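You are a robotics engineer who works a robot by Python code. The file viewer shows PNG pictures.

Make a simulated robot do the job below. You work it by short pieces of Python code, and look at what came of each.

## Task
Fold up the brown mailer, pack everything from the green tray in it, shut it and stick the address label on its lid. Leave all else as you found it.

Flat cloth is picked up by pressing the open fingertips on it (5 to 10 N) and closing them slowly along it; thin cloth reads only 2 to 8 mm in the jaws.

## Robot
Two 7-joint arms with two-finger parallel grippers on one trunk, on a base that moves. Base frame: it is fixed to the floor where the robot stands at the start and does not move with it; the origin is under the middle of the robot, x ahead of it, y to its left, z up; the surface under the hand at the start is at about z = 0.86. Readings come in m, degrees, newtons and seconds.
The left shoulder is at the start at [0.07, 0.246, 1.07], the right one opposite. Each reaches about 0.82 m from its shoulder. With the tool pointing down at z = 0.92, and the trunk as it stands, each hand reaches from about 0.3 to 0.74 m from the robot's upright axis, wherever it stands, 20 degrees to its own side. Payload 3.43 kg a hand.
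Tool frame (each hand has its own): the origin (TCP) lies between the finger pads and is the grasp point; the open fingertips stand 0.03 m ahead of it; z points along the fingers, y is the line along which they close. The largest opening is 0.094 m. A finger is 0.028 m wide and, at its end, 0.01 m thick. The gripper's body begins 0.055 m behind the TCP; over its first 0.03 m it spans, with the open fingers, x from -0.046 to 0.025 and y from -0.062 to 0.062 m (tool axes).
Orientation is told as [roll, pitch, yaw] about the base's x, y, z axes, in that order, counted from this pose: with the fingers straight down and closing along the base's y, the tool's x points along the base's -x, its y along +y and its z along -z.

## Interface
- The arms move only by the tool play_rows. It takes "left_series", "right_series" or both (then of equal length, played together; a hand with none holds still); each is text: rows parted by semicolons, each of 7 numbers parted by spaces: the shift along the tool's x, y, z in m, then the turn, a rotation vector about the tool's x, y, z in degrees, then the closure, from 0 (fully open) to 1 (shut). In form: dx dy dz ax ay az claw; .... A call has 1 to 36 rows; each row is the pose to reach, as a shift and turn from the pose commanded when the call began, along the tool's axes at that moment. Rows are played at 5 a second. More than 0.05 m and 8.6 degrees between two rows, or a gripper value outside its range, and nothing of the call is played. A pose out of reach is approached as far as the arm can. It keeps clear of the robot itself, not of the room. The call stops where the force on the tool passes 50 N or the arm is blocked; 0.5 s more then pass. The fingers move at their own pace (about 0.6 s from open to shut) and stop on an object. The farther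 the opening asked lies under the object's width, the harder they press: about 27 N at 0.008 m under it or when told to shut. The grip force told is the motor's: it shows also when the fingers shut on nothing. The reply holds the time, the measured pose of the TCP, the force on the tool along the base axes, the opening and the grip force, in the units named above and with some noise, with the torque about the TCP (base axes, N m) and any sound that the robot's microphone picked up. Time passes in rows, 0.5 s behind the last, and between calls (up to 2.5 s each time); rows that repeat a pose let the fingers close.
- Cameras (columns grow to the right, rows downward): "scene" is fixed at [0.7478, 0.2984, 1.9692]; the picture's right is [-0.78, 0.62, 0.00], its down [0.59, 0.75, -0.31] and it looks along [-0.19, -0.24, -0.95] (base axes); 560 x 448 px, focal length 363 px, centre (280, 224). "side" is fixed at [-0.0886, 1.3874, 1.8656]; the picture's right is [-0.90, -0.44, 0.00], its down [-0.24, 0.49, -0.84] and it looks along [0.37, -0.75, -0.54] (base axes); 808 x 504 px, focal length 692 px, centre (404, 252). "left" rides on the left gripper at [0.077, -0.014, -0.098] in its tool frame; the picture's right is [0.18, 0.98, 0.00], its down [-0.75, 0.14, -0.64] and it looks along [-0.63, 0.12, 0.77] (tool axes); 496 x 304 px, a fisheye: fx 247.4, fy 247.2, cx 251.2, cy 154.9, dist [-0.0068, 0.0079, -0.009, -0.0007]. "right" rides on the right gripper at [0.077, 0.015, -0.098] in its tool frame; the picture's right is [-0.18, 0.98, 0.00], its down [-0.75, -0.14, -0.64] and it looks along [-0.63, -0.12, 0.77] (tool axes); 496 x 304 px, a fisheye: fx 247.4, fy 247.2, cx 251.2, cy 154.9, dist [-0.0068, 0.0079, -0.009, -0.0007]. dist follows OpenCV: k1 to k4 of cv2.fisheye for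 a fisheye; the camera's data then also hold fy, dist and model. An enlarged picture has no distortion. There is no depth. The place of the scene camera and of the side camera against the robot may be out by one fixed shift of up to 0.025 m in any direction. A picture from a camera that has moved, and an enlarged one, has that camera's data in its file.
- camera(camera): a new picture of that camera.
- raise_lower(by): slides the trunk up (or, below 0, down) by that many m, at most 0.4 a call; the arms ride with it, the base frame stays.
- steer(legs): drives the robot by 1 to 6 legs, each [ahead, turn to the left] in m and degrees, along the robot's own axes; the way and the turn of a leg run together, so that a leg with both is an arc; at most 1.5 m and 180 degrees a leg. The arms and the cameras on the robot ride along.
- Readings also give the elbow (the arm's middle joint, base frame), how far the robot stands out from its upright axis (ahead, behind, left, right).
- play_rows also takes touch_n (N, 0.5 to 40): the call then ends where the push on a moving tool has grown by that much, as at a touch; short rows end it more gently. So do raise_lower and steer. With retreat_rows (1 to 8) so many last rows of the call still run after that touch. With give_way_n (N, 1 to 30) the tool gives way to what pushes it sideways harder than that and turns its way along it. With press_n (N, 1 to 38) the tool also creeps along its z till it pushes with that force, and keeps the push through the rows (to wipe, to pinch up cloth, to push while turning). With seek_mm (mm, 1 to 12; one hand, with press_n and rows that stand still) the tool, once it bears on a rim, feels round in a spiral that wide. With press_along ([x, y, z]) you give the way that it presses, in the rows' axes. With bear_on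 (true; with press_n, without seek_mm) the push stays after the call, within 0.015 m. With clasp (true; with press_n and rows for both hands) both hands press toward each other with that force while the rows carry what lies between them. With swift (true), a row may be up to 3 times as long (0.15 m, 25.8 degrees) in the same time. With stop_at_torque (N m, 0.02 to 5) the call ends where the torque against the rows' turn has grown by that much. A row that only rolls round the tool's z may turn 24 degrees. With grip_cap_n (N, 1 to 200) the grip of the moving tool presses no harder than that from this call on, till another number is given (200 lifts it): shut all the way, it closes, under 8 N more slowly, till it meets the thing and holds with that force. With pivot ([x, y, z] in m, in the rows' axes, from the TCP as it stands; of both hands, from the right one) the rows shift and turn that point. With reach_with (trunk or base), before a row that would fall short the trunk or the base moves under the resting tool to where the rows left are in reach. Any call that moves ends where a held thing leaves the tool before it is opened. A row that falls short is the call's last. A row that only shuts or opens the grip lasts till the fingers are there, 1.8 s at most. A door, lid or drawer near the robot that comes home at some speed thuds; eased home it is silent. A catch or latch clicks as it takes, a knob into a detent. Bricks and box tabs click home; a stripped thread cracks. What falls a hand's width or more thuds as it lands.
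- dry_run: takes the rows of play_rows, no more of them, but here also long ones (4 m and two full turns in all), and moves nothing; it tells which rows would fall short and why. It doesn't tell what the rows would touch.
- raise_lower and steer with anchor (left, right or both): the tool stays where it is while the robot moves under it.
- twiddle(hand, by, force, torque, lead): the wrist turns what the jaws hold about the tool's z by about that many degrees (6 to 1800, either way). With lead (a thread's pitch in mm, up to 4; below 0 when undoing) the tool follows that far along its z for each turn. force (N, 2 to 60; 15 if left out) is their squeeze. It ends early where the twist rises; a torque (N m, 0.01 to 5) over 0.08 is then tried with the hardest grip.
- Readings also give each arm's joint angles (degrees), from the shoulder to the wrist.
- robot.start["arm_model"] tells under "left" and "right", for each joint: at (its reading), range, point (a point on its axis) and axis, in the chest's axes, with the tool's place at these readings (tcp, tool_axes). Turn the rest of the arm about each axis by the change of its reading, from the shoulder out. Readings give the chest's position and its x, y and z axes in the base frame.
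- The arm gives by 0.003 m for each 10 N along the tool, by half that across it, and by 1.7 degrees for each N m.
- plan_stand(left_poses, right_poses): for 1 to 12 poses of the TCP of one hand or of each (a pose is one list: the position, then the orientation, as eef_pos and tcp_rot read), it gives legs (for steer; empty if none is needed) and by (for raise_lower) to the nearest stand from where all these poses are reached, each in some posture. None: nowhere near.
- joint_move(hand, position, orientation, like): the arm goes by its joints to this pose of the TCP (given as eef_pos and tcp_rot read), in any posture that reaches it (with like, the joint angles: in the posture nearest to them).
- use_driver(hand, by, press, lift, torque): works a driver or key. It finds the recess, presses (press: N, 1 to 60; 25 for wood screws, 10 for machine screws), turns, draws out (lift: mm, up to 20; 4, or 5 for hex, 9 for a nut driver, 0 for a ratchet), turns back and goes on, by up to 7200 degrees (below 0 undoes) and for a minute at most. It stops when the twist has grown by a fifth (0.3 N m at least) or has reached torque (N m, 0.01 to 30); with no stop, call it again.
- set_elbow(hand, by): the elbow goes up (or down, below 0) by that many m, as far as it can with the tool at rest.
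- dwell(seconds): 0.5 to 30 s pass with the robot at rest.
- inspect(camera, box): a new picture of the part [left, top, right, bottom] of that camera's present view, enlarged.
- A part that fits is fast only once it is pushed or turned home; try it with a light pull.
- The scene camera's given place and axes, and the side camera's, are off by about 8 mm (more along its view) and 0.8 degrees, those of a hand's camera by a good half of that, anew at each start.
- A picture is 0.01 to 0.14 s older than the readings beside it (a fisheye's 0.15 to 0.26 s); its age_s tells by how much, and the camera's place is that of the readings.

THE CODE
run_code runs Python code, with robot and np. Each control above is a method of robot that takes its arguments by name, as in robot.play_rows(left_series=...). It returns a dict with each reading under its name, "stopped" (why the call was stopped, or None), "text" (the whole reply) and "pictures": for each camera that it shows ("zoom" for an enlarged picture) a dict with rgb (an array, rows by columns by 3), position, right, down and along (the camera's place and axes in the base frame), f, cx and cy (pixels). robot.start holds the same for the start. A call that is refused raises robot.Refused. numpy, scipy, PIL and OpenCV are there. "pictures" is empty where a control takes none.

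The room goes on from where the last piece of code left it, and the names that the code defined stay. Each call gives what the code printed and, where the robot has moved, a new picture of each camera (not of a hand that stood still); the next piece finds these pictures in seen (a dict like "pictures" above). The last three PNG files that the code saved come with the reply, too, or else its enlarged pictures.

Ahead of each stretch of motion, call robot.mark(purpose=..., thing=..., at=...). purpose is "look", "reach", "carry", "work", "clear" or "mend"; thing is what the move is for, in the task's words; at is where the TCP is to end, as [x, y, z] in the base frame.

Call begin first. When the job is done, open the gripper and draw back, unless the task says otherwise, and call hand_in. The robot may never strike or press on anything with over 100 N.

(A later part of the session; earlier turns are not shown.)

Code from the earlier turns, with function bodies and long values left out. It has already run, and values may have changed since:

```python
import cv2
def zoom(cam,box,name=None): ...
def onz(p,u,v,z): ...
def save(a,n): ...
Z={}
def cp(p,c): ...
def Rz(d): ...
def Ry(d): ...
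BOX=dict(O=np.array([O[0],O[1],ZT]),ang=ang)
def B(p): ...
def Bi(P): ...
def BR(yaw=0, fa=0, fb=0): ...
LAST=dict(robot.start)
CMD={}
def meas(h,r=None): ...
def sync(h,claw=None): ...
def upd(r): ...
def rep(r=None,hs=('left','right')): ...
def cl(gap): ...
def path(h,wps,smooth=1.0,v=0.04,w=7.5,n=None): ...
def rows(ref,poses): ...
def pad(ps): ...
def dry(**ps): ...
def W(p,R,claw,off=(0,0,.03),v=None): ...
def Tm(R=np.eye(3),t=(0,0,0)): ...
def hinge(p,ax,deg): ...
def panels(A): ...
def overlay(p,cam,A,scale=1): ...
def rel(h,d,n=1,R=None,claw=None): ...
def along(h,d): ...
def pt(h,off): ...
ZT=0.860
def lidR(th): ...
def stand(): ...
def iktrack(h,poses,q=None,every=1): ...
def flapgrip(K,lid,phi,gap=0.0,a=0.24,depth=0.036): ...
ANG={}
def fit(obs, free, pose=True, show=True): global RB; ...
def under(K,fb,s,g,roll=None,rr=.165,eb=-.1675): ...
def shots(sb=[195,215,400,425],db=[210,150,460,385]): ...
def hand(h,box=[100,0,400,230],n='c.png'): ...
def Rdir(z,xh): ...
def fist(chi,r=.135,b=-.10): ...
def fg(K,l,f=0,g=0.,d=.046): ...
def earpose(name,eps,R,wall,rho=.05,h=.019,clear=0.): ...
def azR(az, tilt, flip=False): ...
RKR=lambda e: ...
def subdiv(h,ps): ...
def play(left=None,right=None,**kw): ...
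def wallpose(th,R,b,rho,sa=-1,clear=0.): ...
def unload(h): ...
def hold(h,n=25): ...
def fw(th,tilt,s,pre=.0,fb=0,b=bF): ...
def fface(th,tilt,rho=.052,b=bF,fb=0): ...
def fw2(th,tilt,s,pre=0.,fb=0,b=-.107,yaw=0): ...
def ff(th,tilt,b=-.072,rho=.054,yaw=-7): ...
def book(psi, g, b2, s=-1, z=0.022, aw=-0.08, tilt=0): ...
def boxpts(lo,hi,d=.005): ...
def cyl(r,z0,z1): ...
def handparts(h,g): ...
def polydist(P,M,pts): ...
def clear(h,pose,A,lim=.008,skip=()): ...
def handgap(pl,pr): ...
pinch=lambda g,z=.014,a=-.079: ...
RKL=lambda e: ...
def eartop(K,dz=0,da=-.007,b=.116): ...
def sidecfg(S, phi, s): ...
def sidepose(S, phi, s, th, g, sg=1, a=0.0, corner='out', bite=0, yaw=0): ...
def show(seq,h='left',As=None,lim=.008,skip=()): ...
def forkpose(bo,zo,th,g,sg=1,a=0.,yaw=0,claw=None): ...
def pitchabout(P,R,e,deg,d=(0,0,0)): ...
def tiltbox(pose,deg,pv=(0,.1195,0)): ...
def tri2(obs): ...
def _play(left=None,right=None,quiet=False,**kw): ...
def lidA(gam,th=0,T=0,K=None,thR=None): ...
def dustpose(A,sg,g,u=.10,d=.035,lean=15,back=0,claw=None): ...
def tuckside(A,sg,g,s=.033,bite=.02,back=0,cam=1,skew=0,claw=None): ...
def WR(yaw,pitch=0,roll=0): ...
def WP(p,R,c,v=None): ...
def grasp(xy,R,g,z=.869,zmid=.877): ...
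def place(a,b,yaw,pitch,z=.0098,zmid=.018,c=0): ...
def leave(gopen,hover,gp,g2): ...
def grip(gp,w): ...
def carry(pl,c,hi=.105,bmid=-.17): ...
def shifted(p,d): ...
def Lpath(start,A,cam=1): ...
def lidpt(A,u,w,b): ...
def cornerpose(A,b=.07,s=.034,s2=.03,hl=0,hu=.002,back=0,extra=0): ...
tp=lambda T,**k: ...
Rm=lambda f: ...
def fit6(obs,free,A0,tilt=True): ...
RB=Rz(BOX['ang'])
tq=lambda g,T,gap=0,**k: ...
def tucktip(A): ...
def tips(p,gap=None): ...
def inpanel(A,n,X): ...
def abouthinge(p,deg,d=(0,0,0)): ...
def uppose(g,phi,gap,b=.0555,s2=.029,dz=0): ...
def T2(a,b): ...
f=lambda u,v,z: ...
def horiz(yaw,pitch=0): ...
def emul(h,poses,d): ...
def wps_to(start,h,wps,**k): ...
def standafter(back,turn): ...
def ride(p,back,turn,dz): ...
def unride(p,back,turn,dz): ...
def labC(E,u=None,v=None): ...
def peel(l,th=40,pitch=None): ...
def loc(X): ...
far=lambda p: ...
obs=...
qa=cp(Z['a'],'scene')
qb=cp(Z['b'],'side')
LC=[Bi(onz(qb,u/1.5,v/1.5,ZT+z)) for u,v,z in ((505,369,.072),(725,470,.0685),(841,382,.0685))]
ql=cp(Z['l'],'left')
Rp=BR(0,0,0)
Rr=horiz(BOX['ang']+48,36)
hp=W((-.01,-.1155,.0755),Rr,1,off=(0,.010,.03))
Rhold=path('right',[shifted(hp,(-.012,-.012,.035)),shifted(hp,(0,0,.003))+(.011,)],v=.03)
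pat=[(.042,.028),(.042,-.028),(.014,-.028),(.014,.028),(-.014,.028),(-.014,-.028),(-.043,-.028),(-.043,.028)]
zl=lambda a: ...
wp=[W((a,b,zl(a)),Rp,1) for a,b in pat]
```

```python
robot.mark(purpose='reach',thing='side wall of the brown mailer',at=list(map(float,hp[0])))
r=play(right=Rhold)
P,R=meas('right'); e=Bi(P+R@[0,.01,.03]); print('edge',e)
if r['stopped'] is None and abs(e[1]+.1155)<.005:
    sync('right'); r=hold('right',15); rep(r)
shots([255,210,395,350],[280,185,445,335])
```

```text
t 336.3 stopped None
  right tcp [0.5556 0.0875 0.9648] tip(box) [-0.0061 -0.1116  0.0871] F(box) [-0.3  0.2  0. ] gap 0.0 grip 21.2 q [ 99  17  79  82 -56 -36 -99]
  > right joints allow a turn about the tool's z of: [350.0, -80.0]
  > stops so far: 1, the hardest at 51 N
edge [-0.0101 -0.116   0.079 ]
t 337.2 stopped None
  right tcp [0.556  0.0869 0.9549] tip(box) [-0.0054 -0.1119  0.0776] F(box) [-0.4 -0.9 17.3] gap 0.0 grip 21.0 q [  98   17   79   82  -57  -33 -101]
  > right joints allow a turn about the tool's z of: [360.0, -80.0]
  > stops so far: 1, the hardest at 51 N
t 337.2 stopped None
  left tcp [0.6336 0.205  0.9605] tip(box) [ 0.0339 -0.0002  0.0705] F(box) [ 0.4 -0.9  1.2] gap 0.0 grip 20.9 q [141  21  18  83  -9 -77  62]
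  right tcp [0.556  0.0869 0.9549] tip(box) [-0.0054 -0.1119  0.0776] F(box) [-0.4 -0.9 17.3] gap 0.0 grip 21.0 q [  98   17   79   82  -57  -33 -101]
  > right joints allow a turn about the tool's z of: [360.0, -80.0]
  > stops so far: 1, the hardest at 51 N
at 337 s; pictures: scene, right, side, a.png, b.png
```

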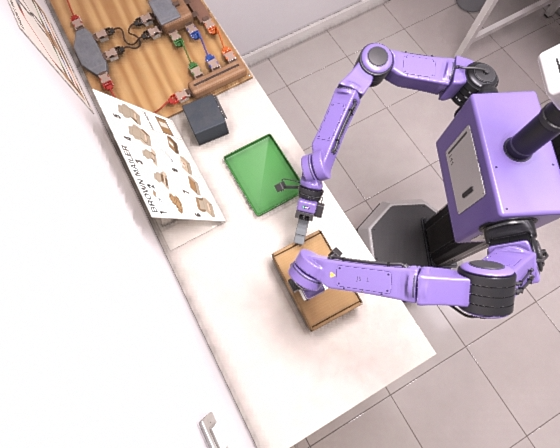

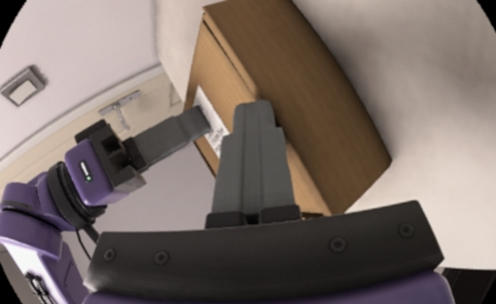

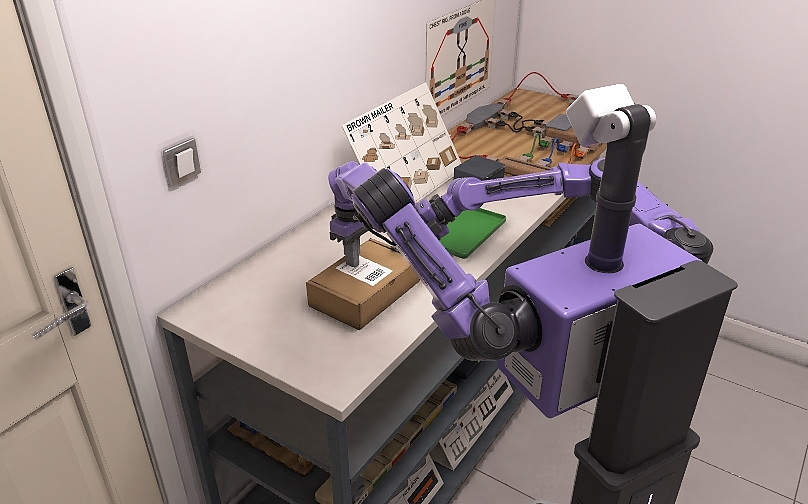

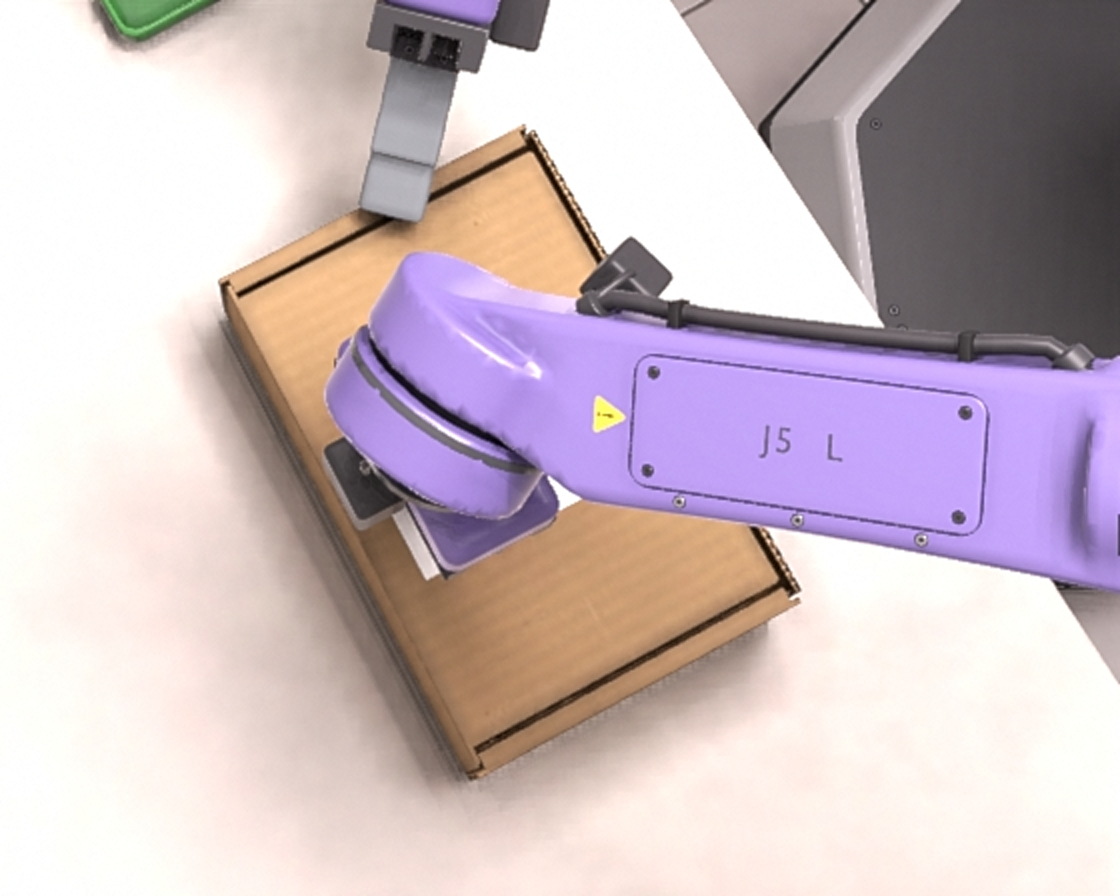

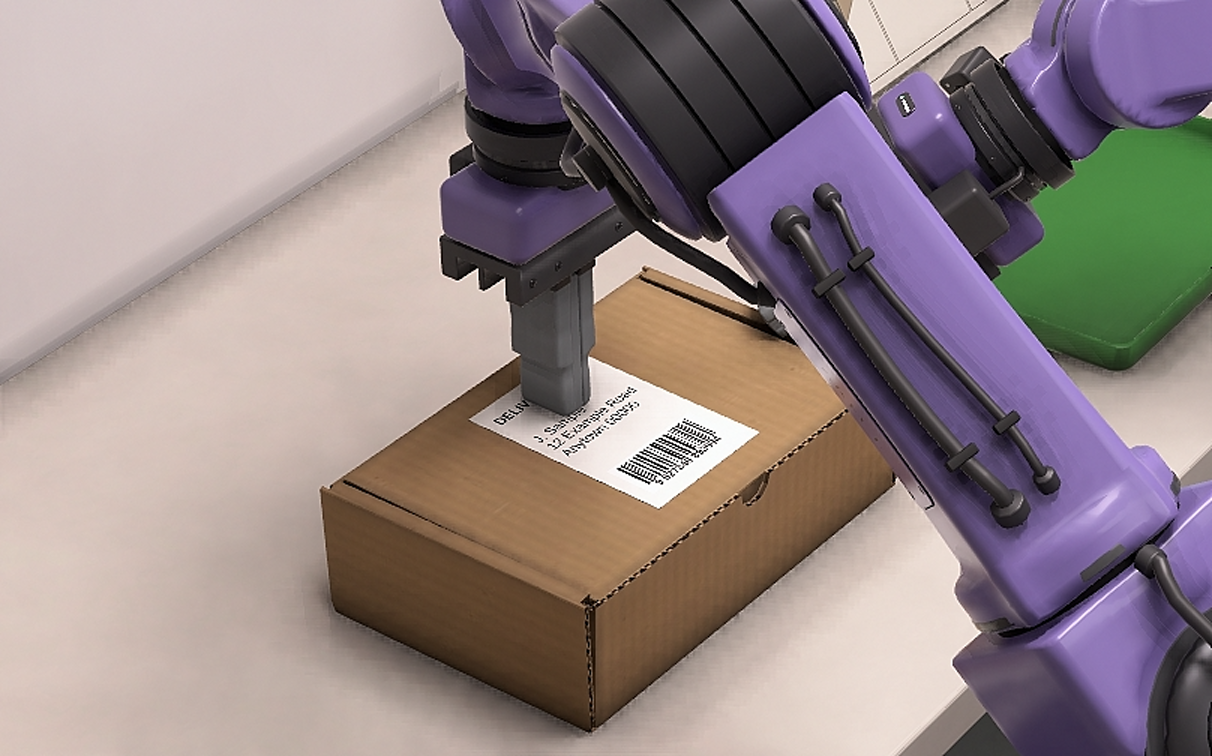

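```python
unload('left')
t0=Bi(CMD['left'][0]+CMD['left'][1]@[0,0,.03]); print(t0)
zl=lambda a:t0[2]-.0012+(a-t0[0])*.035
pat=[(.0415,.027),(.0415,-.027),(.014,-.027),(.014,.027),(-.014,.027),(-.014,-.027),(-.0425,-.027),(-.0425,.027)]
seq=[]; prev=t0[:2]
for p in pat:
    p=np.array(p); n=int(np.ceil(np.linalg.norm(p-prev)/.019))
    for k in range(1,n+1):
        x=prev+(p-prev)*k/n; seq.append(W((x[0],x[1],zl(x[0])),Rp,1))
    prev=p
print(len(seq))
robot.mark(purpose='work',thing='address label',at=list(map(float,seq[-1][0])))
r=play(left=seq,press_n=5); rep(r)
shots([255,210,395,350],[280,185,445,335]); hand('left',[100,0,400,260])
```

```text
[0.0337 0.0002 0.0701]
20
t 341.7 stopped None
  left tcp [0.5613 0.2433 0.9589] tip(box) [-0.0442  0.0246  0.0689] F(box) [-0.5 -4.2  5.6] gap 0.0 grip 21.5 q [156  21  12 105 -10 -67  62]
  > left joints allow a turn about the tool's z of: [280.0, -150.0]
  > stops so far: 1, the hardest at 51 N
t 341.7 stopped None
  left tcp [0.5613 0.2433 0.9589] tip(box) [-0.0442  0.0246  0.0689] F(box) [-0.5 -4.2  5.6] gap 0.0 grip 21.5 q [156  21  12 105 -10 -67  62]
  right tcp [0.5545 0.0864 0.9553] tip(box) [-0.0068 -0.1127  0.078 ] F(box) [-0.5  1.2 15.7] gap 0.0 grip 20.9 q [  98   17   78   82  -57  -33 -101]
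  > left joints allow a turn about the tool's z of: [280.0, -150.0]
  > stops so far: 1, the hardest at 51 N
at 342 s; pictures: scene, left, side, a.png, b.png, c.png
```

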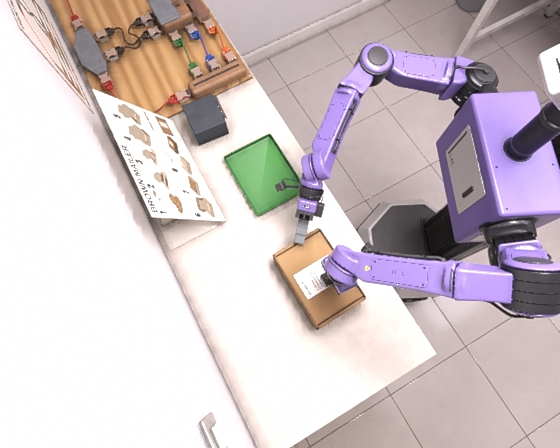

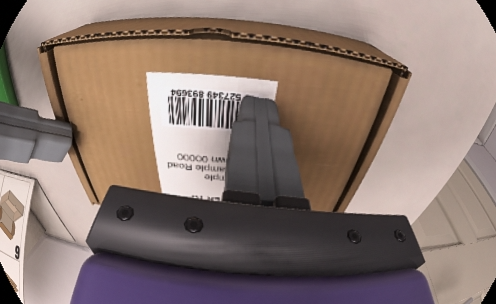

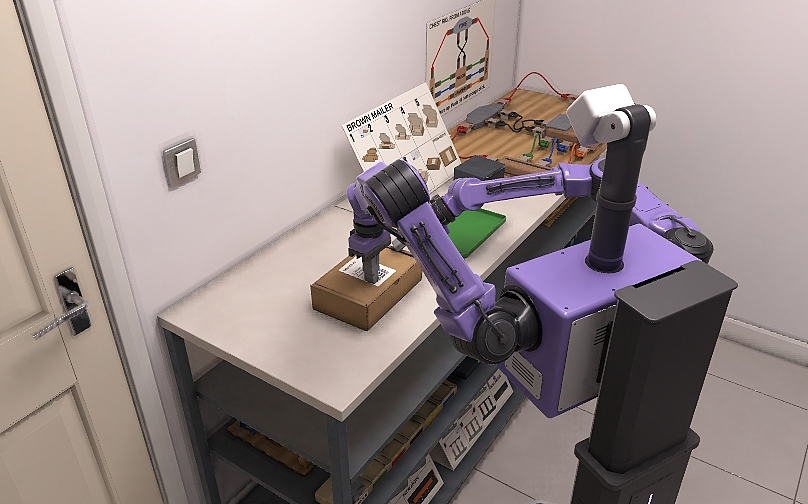

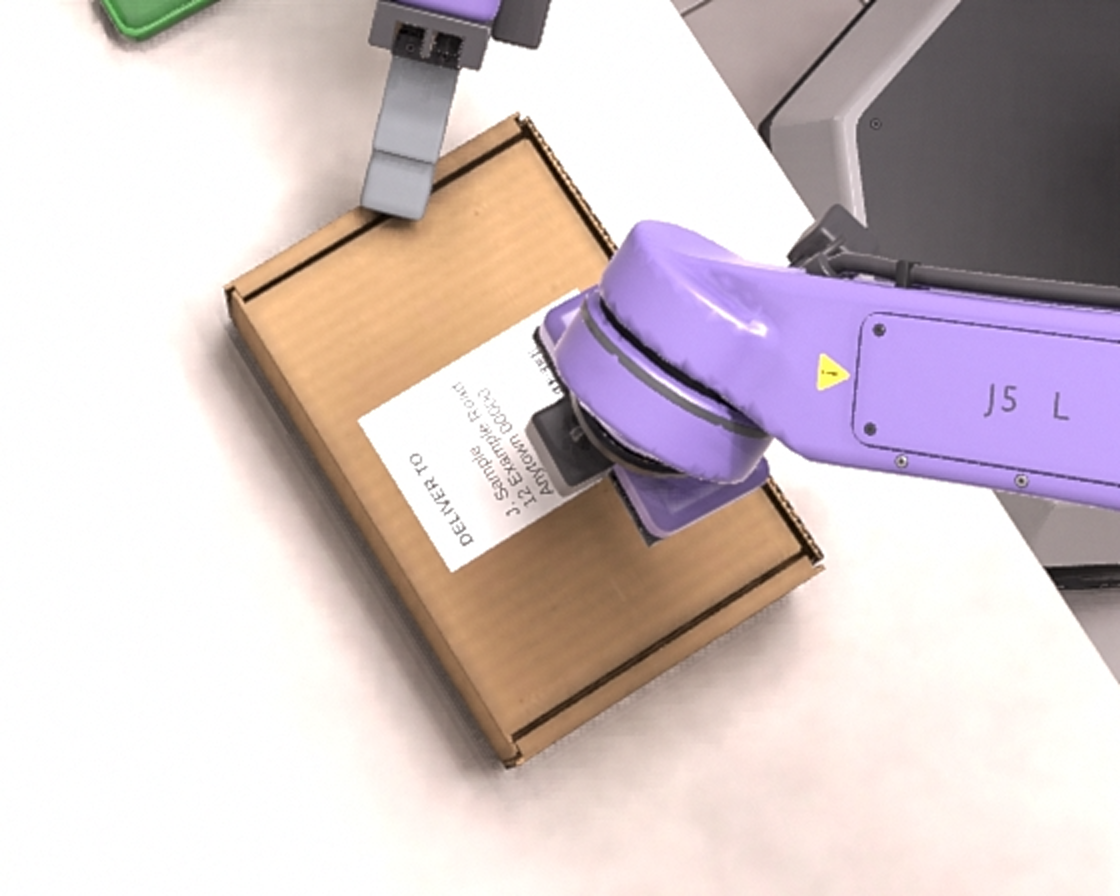

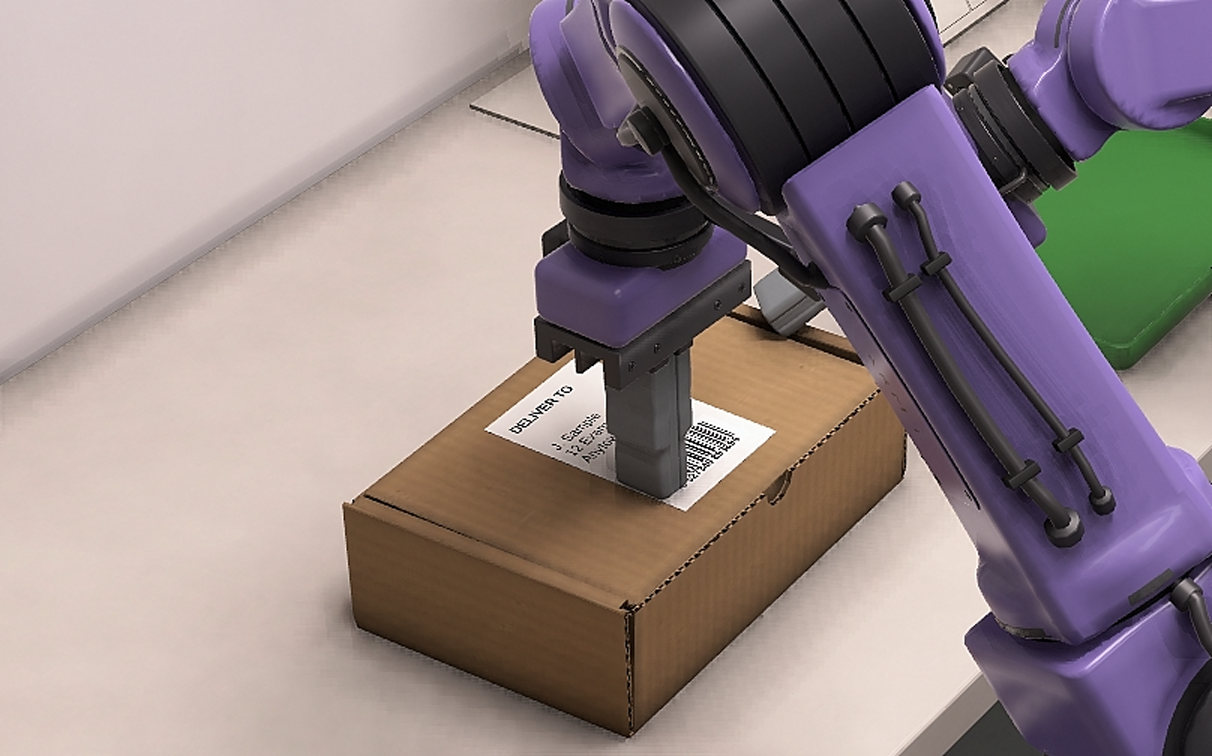

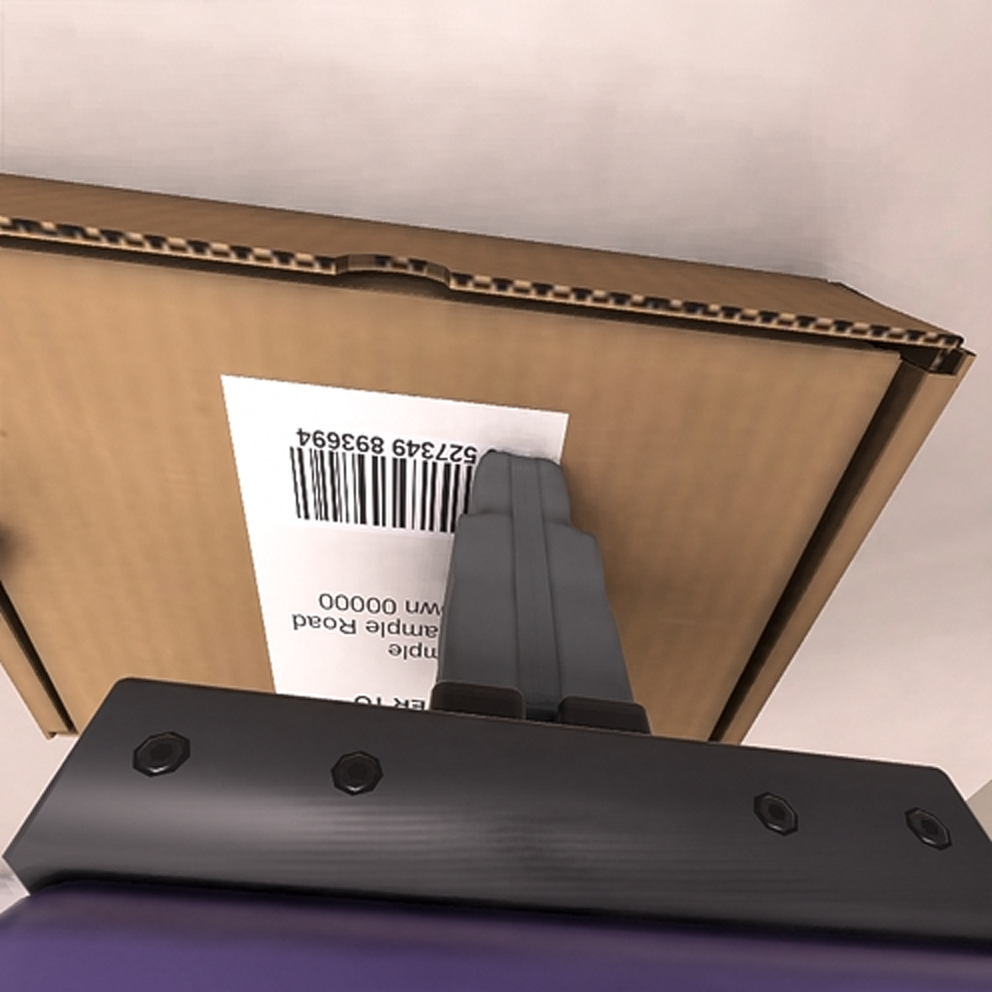

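```python
ql=cp(Z['l'],'left'); NRc,NLc=[onz(ql,u/2,v/2,ZT+.0685) for u,v in ((221,375),(569,413))]; print(Bi(NRc),Bi(NLc))
ev=(NLc-NRc)/np.linalg.norm(NLc-NRc); eu=np.array([ev[1],-ev[0],0]); print('yaw',np.degrees(np.arctan2(eu[1],eu[0]))-BOX['ang'])
unload('left'); zt=(CMD['left'][0]+CMD['left'][1]@[0,0,.03])[2]
Rq=Rz(np.degrees(np.arctan2(eu[1],eu[0]))-BOX['ang'])@Rp
A_=NLc-ev*.011+eu*.0125; B_=NRc+ev*.009+eu*.0125
seq=[WP(np.r_[(A_+(B_-A_)*f)[:2],zt-.0003],Rq,1) for f in (0,.3,.6,.85,1)]
for p in seq: print(Bi(p[0]+p[1]@[0,0,.03]))
print('gap',handgap(seq[-1],CMD['right']))
d=dry(left=seq)
if 'every row' in d['text']:
    robot.mark(purpose='work',thing='address label',at=list(map(float,seq[-1][0])))
    r=play(left=seq,press_n=5); rep(r)
    shots([255,210,395,350],[280,185,445,335]); hand('left',[100,0,400,260])
```

```text
[-0.0647 -0.0423  0.0685] [-0.0695  0.0321  0.0685]
yaw 3.6870097067587393
[-0.0563  0.0219  0.0669]
[-0.0553  0.0056  0.0669]
[-0.0542 -0.0108  0.0669]
[-0.0533 -0.0244  0.0669]
[-0.0528 -0.0326  0.0669]
gap 0.027551181667706055
dry n 5 every row is in reach
t 343.3 stopped None
  left tcp [0.5436 0.1879 0.9595] tip(box) [-0.0519 -0.0326  0.0695] F(box) [0.4 1.4 2.7] gap 0.0 grip 21.3 q [152  13  16 100  -4 -67  69]
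  > left joints allow a turn about the tool's z of: [320.0, -130.0]
  > stops so far: 1, the hardest at 51 N
t 343.3 stopped None
  left tcp [0.5436 0.1879 0.9595] tip(box) [-0.0519 -0.0326  0.0695] F(box) [0.4 1.4 2.7] gap 0.0 grip 21.3 q [152  13  16 100  -4 -67  69]
  right tcp [0.5546 0.0866 0.9553] tip(box) [-0.0067 -0.1125  0.078 ] F(box) [-1.4 -0.3 15.5] gap 0.0 grip 21.7 q [  98   18   78   82  -57  -33 -101]
  > left joints allow a turn about the tool's z of: [320.0, -130.0]
  > stops so far: 1, the hardest at 51 N
at 343 s; pictures: scene, left, side, a.png, b.png, c.png
```

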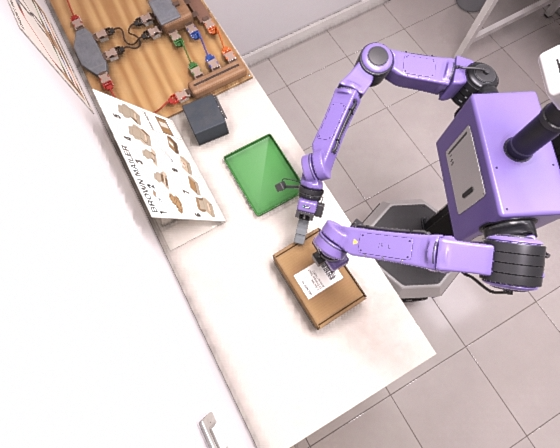

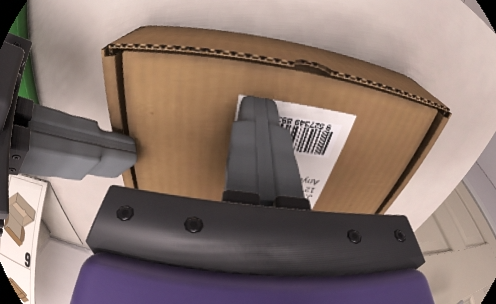

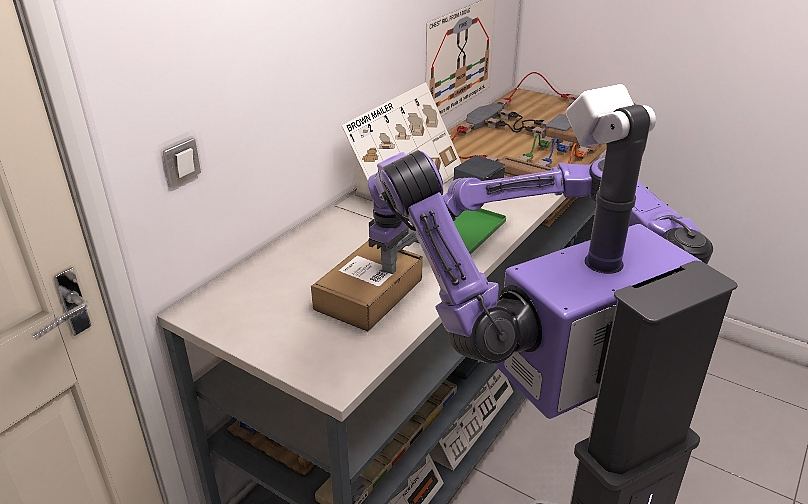

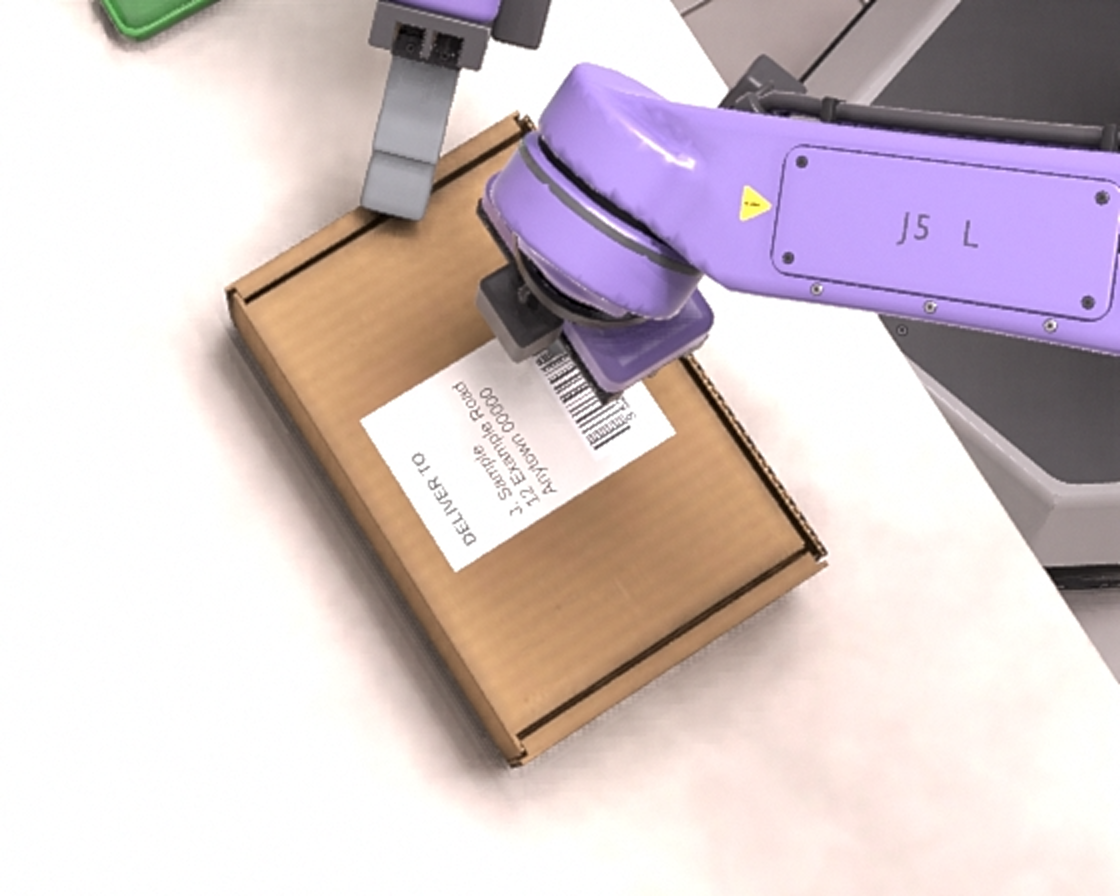

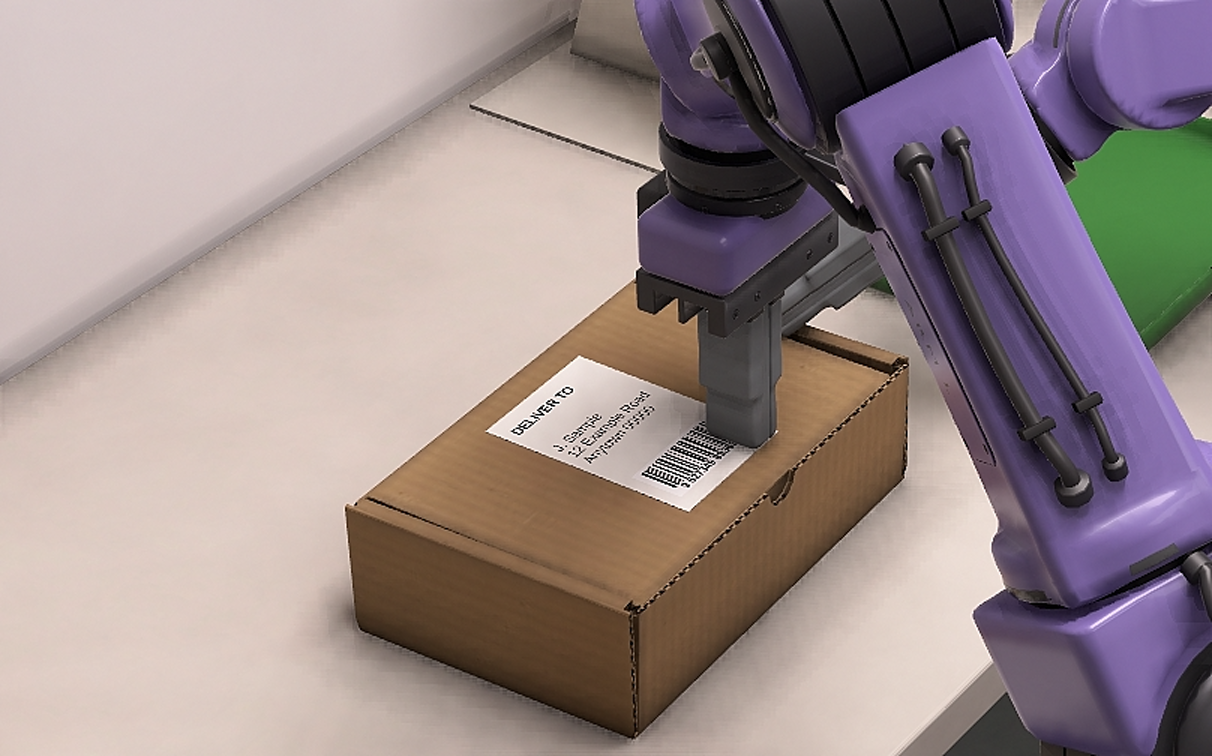

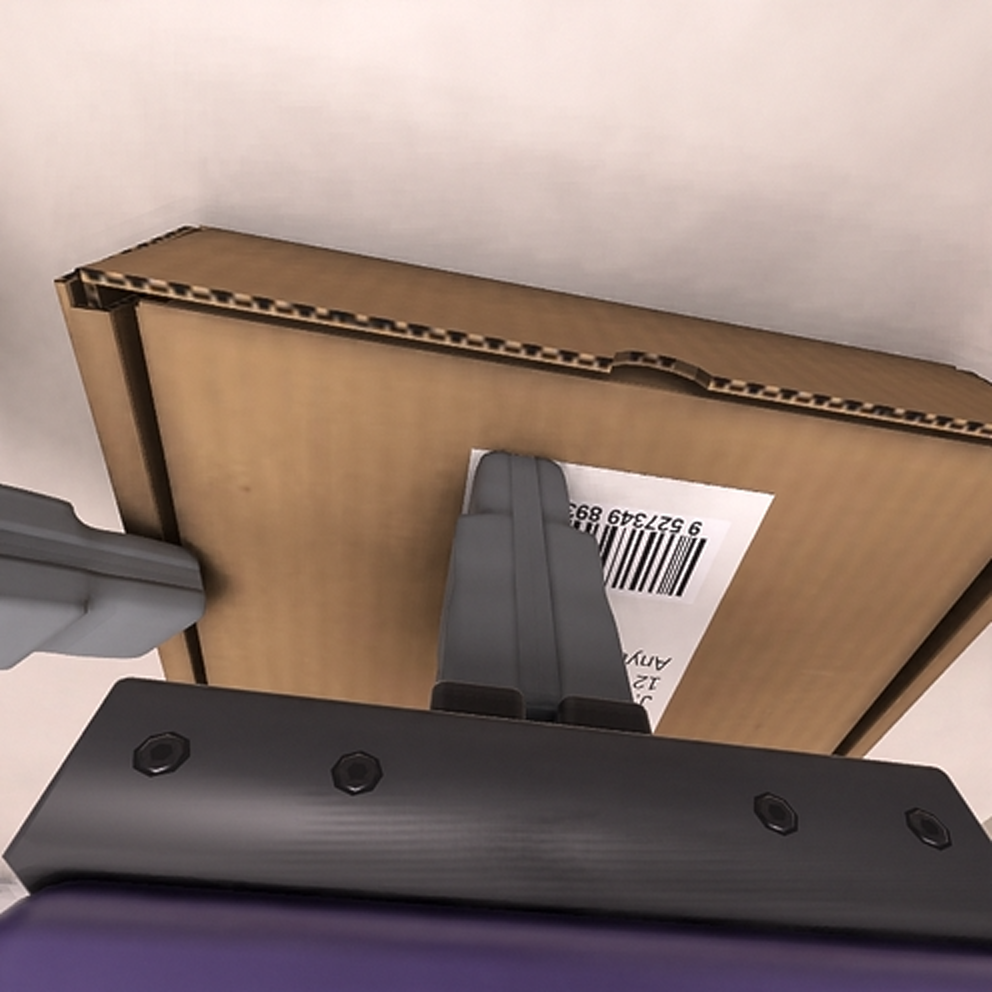

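```python
unload('left'); unload('right')
Pl,Rl_,_=CMD['left']; Pr,Rr_,_=CMD['right']
Lend=path('left',[(Pl+[0,0,.022],Rl_,1,.011),(Pl+RB@[0,.04,.07],Rl_,cl(.02),.03),W((-.03,.21,.20),BR(0,0,-12),0)],v=.04)
Rend=path('right',[(Pr+[0,0,.024],Rr_,1,.011),(Pr+RB@[-.02,-.025,.06],Rr_,cl(.02),.025),W((-.075,-.215,.185),horiz(BOX['ang']+35,40),0)],v=.025)
show(Lend,'left');show(Rend,'right')
n=max(len(Lend),len(Rend)); print([round(handgap(Lend[min(i,len(Lend)-1)],Rend[min(i,len(Rend)-1)]),3) for i in range(n)])
d=dry(left=Lend,right=Rend)
if 'every row' in d['text']:
    robot.mark(purpose='clear',thing='brown mailer',at=list(map(float,Lend[-1][0])))
    r=play(left=Lend,right=Rend)
    shots([260,215,385,340],[295,205,440,340]); hand('right',[100,0,400,260])
```

```text
0 [-0.0521 -0.0332  0.0792] z [-0.    0.01 -1.  ] g0.000 
1 [-0.0521 -0.0284  0.0927] z [-0.    0.01 -1.  ] g0.000 
2 [-0.0521 -0.0161  0.111 ] z [-0.    0.01 -1.  ] g0.008 
3 [-0.0513  0.005   0.1307] z [-0.  0. -1.] g0.018 
4 [-0.049   0.0335  0.1459] z [-0.   -0.02 -1.  ] g0.029 
5 [-0.0453  0.0682  0.1571] z [-0.   -0.06 -1.  ] g0.042 
6 [-0.0415  0.1037  0.1677] z [ 0.  -0.1 -1. ] g0.055 
7 [-0.0376  0.1391  0.1784] z [ 0.   -0.13 -0.99] g0.068 
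8 [-0.0338  0.1745  0.1892] z [ 0.   -0.17 -0.99] g0.081 
9 [-0.03  0.21  0.2 ] z [-0.   -0.21 -0.98] g0.094 
0 [-0.0062 -0.1123  0.0834] z [ 0.55  0.61 -0.58] g0.000 tip+/lid 5, tip+/dR 6, tip+/SR 3, tip+/IR 3
1 [-0.0076 -0.1141  0.0946] z [ 0.55  0.61 -0.58] g0.000 
2 [-0.0129 -0.1207  0.1086] z [ 0.55  0.61 -0.58] g0.006 
3 [-0.0218 -0.1323  0.1244] z [ 0.55  0.6  -0.58] g0.015 
4 [-0.0319 -0.1469  0.1387] z [ 0.56  0.58 -0.59] g0.029 
5 [-0.0425 -0.1634  0.1507] z [ 0.58  0.55 -0.6 ] g0.045 
6 [-0.0533 -0.1806  0.1621] z [ 0.6   0.52 -0.61] g0.061 
7 [-0.0641 -0.1978  0.1736] z [ 0.61  0.48 -0.63] g0.078 
8 [-0.075 -0.215  0.185] z [ 0.63  0.44 -0.64] g0.094 
[np.float64(0.027), np.float64(0.034), np.float64(0.052), np.float64(0.085), np.float64(0.127), np.float64(0.168), np.float64(0.215), np.float64(0.26), np.float64(0.306), np.float64(0.337)]
dry n 10 every row is in reach
t 346.6 stopped None
  left tcp [0.6112 0.4298 1.0856] tip(box) [-0.0281  0.2107  0.1963] F(box) [0.8 0.2 0.1] gap 0.0941 grip 0.0 q [ 171   80   35   98  -17 -133   92]
  right tcp [0.4714 0.0065 1.0628] tip(box) [-0.0724 -0.2112  0.1831] F(box) [-0.7 -0.9 -0.4] gap 0.0939 grip 0.0 q [121  35  72 101 -55 -44 -77]
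  > left joints allow a turn about the tool's z of: [270.0, -80.0]
  > right joints allow a turn about the tool's z of: [340.0, -110.0]
  > stops so far: 1, the hardest at 51 N
at 347 s; pictures: scene, right, left, side, a.png, b.png, c.png
```

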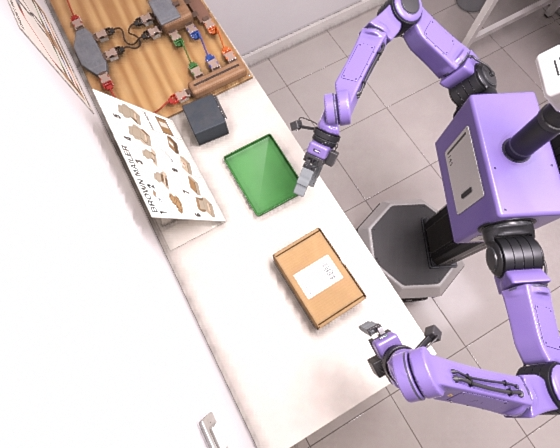

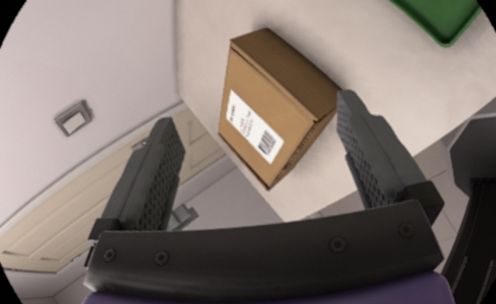

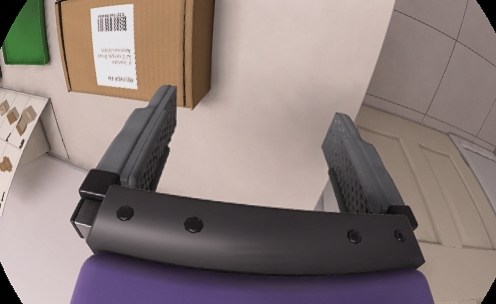

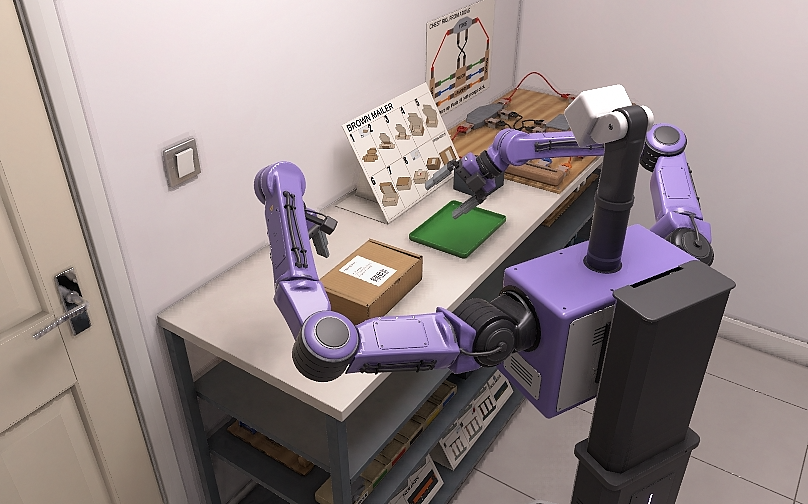

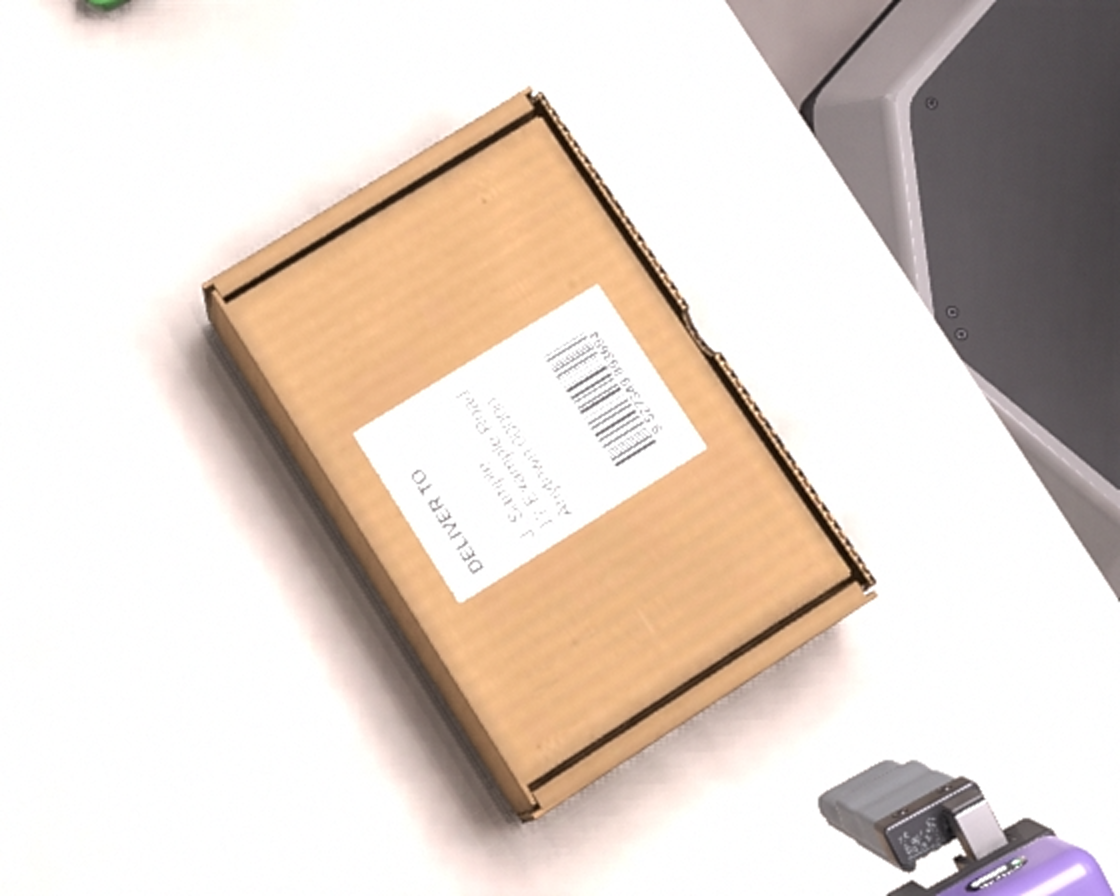

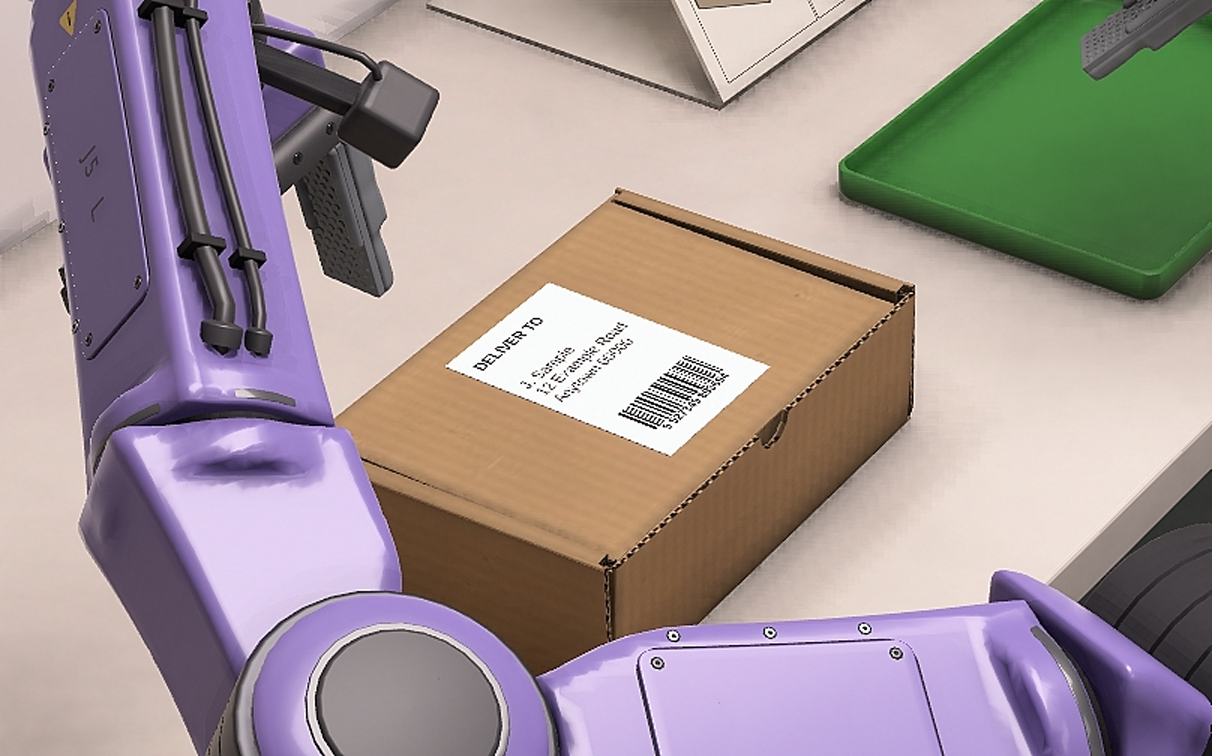

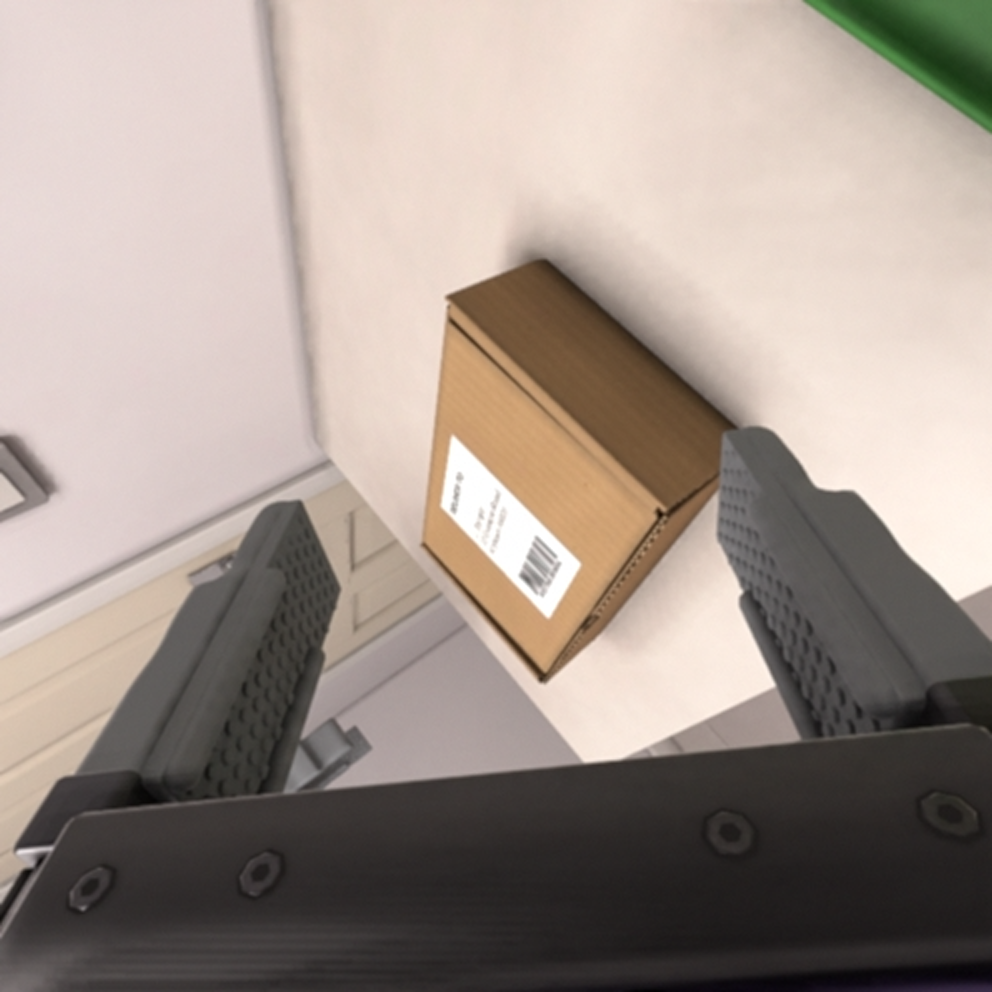

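```python
b0=zoom('side',[295,205,440,340])
r=upd(robot.dwell(seconds=4)); rep(r)
b1=zoom('side',[295,205,440,340])
print('change in the box picture',np.abs(cv2.GaussianBlur(b0['rgb'],(5,5),0).astype(int)-cv2.GaussianBlur(b1['rgb'],(5,5),0).astype(int))[120:400,300:620].max())
now=robot.camera(camera='scene')['pictures']['scene']['rgb']; st0=robot.start['pictures']['scene']['rgb']
save(cv2.resize(np.hstack([st0[:,:400],now[:,:400]]),None,fx=1.8,fy=1.8,interpolation=cv2.INTER_CUBIC),'a.png')
save(cv2.resize(b1['rgb'],None,fx=1.5,fy=1.5,interpolation=cv2.INTER_CUBIC),'b.png')
Z['l']=zoom('left',[30,0,250,130]); save(cv2.resize(Z['l']['rgb'],None,fx=2,fy=2,interpolation=cv2.INTER_CUBIC),'c.png')
```

```text
t 350.6 stopped None
  left tcp [0.6113 0.43   1.0854] tip(box) [-0.028   0.2109  0.1961] F(box) [ 0.4  0.3 -0.4] gap 0.0941 grip 0.1 q [ 171   80   35   98  -17 -133   92]
  right tcp [0.4715 0.0067 1.0628] tip(box) [-0.0723 -0.211   0.1831] F(box) [-0.1  0.3 -0.5] gap 0.0939 grip 0.0 q [121  35  72 101 -55 -44 -77]
  > stops so far: 1, the hardest at 51 N
change in the box picture 2
at 351 s; pictures: scene, side, a.png, b.png, c.png
```

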